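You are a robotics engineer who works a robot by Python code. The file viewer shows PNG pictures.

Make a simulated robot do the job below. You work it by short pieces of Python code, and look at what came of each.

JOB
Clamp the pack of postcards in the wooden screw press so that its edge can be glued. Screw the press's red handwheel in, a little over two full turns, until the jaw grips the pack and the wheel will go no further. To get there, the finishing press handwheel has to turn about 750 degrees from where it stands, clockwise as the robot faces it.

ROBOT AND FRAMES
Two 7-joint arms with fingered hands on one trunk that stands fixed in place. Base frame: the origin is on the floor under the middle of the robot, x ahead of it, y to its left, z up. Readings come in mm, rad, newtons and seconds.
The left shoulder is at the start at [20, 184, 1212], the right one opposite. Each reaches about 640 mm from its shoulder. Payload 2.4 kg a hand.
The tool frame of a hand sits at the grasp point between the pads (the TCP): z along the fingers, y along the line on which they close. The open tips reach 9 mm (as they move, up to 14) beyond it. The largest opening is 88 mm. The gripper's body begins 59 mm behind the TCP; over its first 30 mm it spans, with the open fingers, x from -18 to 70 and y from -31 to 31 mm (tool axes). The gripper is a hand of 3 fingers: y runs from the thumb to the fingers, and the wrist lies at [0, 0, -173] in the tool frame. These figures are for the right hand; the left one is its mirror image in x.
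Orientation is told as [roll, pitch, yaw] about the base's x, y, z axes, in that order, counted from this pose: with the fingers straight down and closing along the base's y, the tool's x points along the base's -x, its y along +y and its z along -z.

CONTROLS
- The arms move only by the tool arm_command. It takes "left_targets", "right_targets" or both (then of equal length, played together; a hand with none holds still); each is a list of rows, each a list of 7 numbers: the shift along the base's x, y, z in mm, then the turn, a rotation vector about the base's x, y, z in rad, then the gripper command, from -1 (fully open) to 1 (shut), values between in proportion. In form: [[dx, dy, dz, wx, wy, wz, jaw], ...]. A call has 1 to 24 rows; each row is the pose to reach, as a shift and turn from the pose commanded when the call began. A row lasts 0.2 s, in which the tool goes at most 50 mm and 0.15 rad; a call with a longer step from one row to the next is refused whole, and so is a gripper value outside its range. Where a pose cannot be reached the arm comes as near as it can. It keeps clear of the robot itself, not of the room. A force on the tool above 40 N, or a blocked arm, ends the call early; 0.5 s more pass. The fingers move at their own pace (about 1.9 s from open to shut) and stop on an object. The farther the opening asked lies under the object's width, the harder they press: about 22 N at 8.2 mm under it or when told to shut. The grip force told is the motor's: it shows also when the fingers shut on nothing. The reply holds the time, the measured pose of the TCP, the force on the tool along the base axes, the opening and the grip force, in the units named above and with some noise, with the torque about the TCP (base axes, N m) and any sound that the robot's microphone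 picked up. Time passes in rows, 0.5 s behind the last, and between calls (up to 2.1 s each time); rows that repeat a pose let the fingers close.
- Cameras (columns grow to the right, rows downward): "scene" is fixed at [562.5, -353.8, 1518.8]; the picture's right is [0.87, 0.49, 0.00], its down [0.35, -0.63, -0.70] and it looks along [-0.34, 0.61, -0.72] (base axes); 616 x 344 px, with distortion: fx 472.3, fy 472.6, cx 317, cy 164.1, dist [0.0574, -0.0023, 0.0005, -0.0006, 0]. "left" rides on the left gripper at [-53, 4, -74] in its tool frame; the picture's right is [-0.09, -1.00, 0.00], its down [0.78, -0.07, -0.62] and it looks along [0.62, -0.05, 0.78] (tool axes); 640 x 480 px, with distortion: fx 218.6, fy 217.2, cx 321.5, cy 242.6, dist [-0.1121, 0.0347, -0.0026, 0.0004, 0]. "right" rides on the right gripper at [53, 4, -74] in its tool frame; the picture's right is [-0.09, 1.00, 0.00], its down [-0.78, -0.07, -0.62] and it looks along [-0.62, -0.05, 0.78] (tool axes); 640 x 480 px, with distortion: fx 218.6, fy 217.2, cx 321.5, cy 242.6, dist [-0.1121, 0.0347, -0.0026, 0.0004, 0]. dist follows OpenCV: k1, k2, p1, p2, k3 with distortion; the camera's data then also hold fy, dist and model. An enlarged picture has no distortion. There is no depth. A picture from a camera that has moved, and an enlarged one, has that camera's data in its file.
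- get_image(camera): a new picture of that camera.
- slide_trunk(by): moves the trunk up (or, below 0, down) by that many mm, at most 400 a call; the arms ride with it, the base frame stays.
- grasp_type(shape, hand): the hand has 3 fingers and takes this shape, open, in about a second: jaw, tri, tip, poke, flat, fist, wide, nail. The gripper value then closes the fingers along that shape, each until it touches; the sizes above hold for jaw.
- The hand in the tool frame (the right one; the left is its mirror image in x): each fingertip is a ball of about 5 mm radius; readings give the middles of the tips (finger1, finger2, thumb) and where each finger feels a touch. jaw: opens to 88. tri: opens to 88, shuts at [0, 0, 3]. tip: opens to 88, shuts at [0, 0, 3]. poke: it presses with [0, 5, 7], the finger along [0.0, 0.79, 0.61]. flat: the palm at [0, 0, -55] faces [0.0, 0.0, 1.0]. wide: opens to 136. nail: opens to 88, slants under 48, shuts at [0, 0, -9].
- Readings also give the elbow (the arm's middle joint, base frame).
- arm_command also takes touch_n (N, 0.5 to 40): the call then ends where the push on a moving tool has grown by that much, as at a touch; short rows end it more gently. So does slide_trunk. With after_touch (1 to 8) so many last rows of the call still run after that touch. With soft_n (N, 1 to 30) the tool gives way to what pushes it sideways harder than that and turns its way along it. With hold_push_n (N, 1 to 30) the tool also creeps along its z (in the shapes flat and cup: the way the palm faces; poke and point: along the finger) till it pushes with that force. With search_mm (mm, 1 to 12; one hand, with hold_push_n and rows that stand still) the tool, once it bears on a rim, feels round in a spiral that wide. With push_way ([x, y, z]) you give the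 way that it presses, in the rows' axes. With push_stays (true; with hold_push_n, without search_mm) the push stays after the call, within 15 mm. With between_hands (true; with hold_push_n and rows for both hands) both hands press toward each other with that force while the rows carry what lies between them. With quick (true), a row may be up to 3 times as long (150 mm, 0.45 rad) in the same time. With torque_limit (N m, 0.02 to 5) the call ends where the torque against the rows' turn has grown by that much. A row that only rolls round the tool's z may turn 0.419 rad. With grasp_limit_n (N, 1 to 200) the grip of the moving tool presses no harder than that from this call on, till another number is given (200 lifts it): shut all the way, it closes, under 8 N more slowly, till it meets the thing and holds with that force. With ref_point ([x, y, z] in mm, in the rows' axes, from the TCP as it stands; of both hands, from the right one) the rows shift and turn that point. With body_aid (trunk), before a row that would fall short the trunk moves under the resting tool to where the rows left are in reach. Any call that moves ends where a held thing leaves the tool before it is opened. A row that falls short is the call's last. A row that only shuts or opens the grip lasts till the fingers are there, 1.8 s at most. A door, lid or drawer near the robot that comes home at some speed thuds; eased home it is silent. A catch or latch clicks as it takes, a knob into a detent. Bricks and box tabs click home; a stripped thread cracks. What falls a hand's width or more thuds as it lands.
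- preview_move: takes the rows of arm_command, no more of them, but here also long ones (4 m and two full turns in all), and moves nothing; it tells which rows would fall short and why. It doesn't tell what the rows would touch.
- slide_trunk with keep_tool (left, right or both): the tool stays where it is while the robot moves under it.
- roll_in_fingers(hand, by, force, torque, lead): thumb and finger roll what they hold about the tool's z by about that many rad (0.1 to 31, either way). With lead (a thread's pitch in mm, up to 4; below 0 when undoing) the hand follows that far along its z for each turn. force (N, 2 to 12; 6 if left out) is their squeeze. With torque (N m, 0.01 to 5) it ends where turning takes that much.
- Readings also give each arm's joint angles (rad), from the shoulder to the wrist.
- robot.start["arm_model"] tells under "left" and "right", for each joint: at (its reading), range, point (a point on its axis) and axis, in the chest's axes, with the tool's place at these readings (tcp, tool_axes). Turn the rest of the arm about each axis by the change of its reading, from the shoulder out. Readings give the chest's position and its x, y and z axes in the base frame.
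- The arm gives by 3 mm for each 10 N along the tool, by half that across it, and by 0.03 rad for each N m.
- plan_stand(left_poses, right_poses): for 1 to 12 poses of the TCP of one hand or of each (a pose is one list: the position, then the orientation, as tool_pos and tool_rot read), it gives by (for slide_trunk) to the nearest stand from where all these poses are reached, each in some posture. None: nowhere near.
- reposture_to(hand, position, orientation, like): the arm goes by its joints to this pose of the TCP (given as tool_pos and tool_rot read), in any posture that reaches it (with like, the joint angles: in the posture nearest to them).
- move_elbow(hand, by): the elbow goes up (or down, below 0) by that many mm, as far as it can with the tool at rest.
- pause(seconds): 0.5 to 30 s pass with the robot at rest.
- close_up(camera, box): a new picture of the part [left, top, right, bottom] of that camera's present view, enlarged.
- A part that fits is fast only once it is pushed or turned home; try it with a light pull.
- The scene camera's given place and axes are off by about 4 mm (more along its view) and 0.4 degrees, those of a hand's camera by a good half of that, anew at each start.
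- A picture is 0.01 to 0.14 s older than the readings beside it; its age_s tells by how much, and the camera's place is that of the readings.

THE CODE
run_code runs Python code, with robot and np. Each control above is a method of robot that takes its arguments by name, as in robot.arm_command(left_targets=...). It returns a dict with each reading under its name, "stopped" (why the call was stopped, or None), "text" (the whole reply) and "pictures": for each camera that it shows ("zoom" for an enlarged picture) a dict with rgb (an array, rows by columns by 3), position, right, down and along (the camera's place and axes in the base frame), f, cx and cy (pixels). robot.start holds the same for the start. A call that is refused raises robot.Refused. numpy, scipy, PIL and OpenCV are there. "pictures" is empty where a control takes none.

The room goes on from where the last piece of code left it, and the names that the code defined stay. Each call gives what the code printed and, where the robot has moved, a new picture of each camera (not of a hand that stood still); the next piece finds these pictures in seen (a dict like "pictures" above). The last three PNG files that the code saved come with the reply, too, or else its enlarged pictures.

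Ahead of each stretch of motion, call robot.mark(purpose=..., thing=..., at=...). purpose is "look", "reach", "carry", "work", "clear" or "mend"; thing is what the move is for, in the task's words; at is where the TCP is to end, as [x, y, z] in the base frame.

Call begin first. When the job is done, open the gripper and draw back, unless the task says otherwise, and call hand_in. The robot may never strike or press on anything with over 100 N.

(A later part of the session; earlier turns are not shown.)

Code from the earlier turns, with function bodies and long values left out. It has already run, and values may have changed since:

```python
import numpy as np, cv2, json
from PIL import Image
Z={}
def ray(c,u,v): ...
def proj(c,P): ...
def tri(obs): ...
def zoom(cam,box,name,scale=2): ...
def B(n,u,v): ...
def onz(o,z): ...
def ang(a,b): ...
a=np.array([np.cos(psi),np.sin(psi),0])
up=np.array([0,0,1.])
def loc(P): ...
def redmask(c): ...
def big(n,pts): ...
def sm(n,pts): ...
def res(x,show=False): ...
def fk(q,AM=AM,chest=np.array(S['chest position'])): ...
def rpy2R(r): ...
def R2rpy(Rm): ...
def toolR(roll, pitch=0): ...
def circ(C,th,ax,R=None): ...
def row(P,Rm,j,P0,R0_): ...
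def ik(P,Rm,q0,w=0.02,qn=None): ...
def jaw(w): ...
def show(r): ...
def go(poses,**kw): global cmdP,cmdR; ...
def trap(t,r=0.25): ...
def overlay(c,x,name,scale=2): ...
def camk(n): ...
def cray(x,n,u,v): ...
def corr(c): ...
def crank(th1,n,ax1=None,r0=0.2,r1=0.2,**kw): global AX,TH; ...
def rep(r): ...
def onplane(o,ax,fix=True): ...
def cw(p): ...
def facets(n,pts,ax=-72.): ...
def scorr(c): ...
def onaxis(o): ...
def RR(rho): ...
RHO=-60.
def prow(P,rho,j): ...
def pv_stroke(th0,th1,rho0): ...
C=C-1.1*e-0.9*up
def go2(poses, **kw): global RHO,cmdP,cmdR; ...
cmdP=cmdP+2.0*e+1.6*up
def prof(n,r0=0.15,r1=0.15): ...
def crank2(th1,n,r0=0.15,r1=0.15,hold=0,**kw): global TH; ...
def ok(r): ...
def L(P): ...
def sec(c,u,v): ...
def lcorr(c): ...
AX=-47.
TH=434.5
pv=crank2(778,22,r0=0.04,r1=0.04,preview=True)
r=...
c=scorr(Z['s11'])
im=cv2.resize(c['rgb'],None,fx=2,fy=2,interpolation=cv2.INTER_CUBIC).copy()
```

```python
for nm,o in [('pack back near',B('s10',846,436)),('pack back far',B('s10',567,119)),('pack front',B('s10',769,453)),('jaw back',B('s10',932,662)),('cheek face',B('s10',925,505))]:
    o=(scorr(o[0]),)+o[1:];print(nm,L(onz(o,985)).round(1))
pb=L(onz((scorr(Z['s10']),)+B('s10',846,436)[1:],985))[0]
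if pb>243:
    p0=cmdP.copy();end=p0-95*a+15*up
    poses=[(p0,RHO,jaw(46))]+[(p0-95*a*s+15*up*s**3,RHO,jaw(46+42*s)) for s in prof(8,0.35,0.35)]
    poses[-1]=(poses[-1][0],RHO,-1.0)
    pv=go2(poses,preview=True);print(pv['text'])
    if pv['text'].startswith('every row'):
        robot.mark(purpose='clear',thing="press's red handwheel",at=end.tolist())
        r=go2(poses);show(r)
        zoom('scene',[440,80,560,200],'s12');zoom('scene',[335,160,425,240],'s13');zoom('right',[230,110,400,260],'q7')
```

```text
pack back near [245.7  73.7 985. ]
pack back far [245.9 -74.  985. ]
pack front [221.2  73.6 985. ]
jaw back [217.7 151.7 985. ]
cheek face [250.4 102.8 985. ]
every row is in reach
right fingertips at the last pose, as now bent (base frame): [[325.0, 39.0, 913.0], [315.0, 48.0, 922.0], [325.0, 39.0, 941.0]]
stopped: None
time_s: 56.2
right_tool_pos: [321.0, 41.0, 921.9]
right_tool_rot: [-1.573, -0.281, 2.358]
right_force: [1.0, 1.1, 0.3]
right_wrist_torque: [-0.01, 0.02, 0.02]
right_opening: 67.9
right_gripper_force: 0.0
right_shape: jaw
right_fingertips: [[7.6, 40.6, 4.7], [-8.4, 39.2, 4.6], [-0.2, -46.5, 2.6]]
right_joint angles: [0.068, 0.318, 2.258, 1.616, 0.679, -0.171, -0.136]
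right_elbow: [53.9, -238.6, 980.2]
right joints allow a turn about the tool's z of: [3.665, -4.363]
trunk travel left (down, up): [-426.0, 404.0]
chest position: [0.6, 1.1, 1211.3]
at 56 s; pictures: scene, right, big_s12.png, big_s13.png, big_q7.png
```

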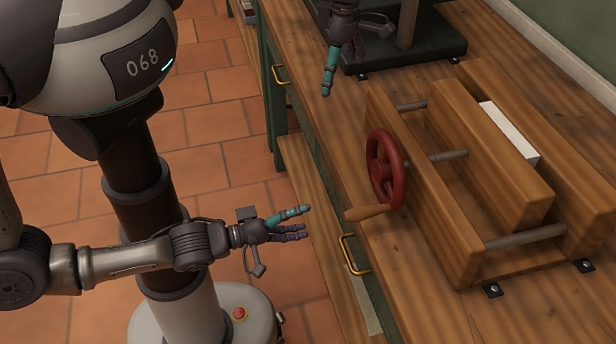

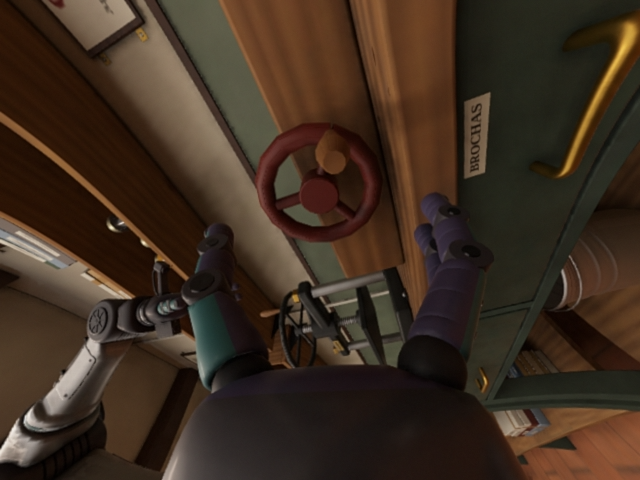

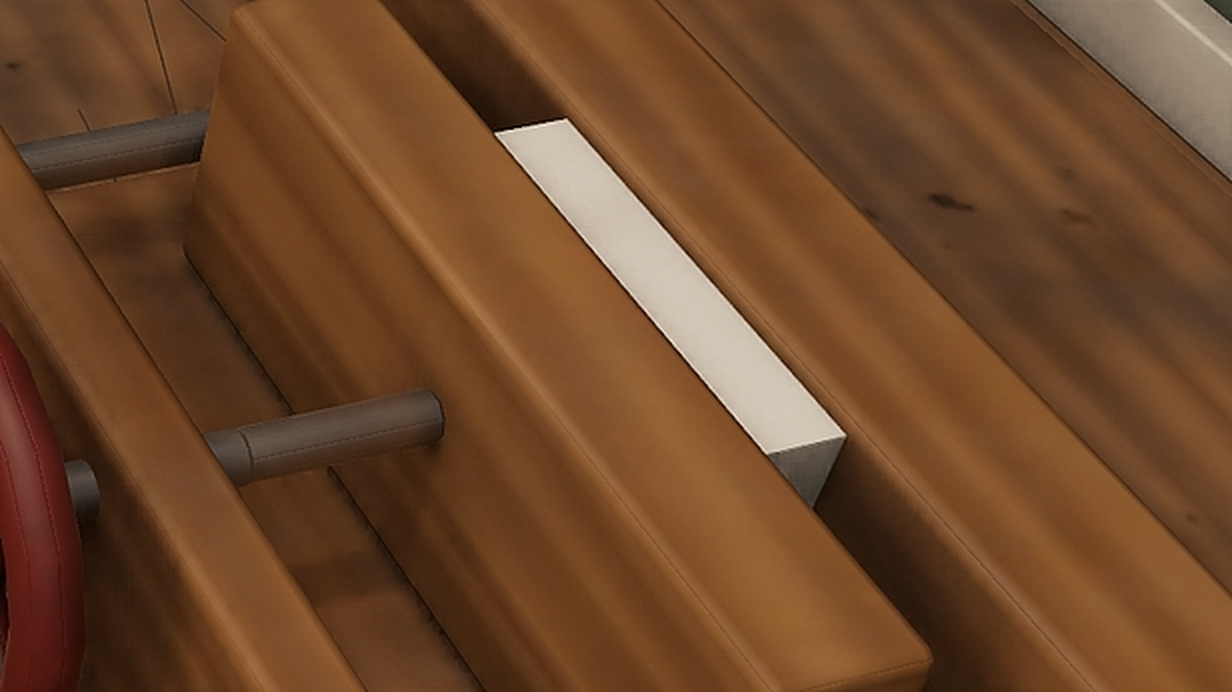

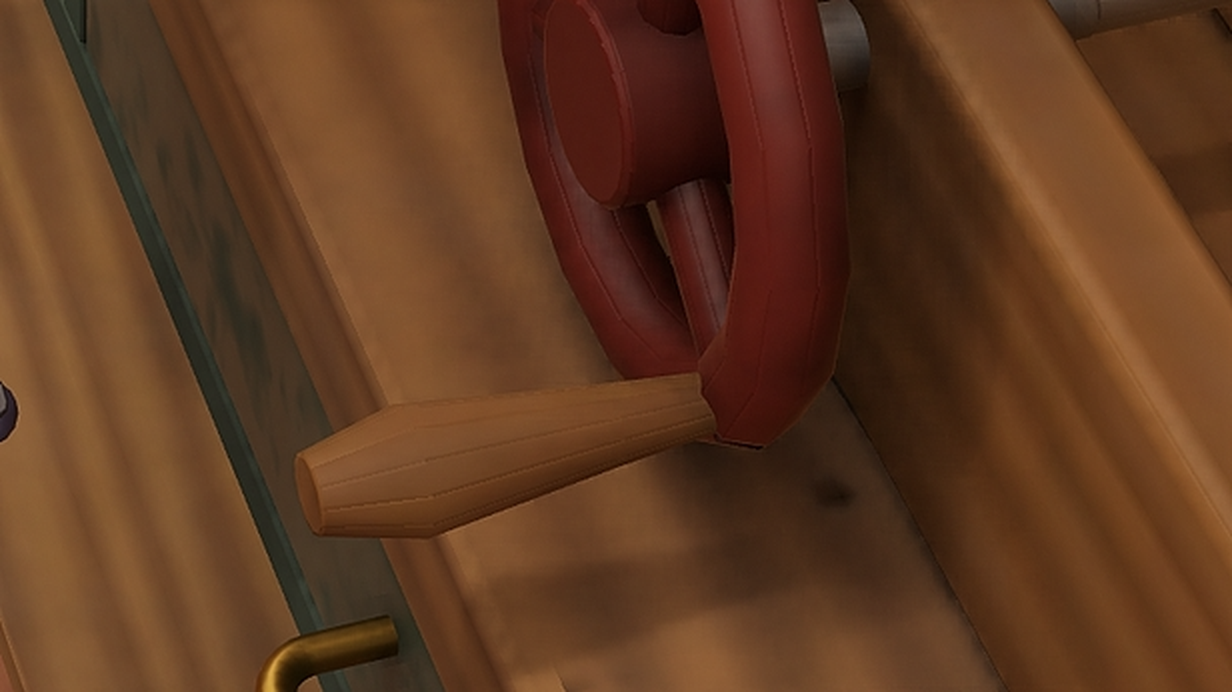

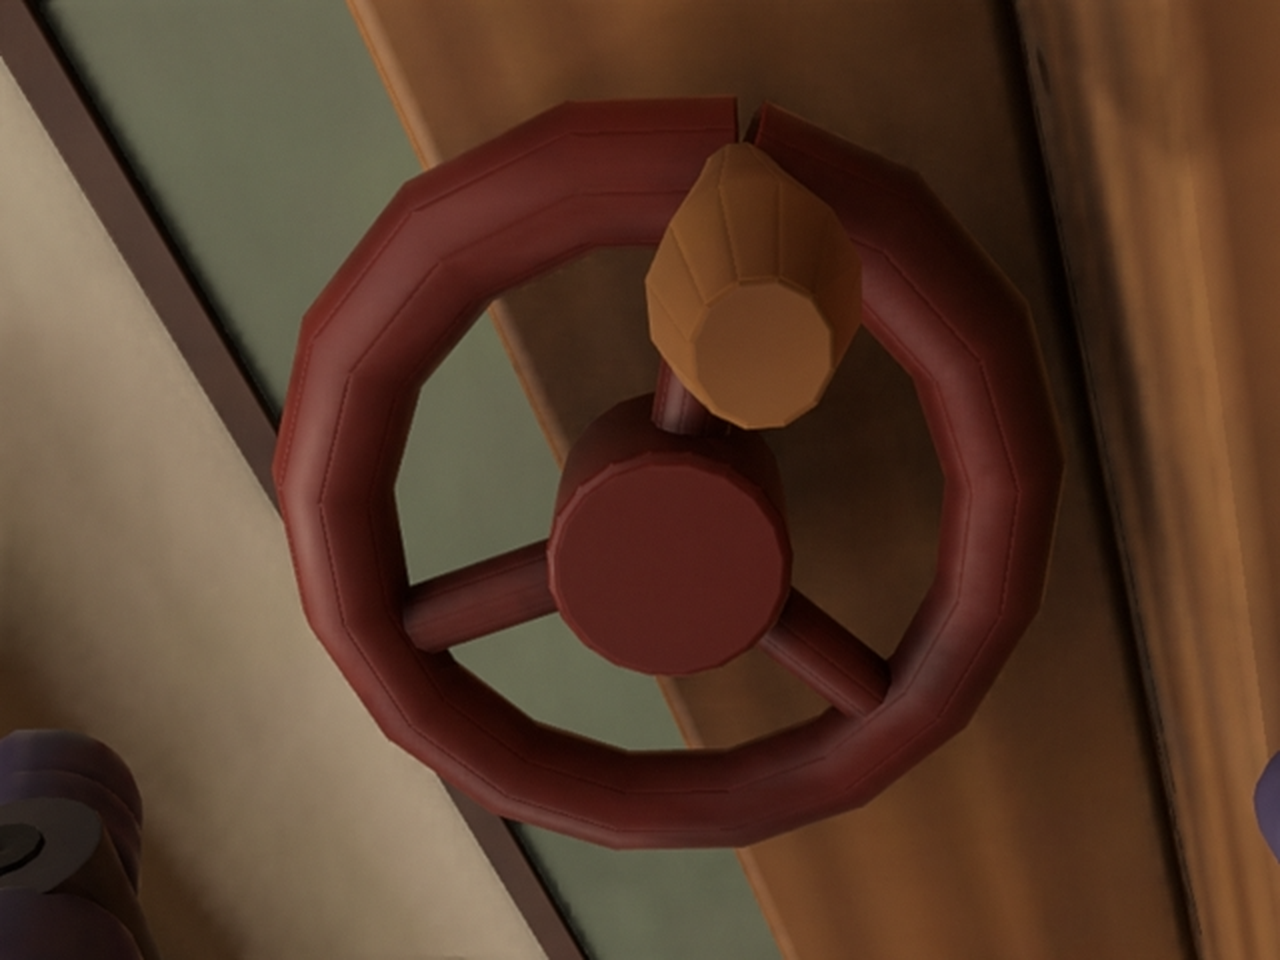

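```python
h=onplane(B('q7',763,353),-72.3);c0=onplane(B('q7',670,565),0)
print('total turn',720+cw(h-c0)-0.3,'radius',np.linalg.norm(h-c0))
```

```text
total turn 751.1228474644934 radius 60.49909690994645
at 56 s; pictures: none, as the robot has not moved
```

Request:
hand_in()

```text
Handed in.
```

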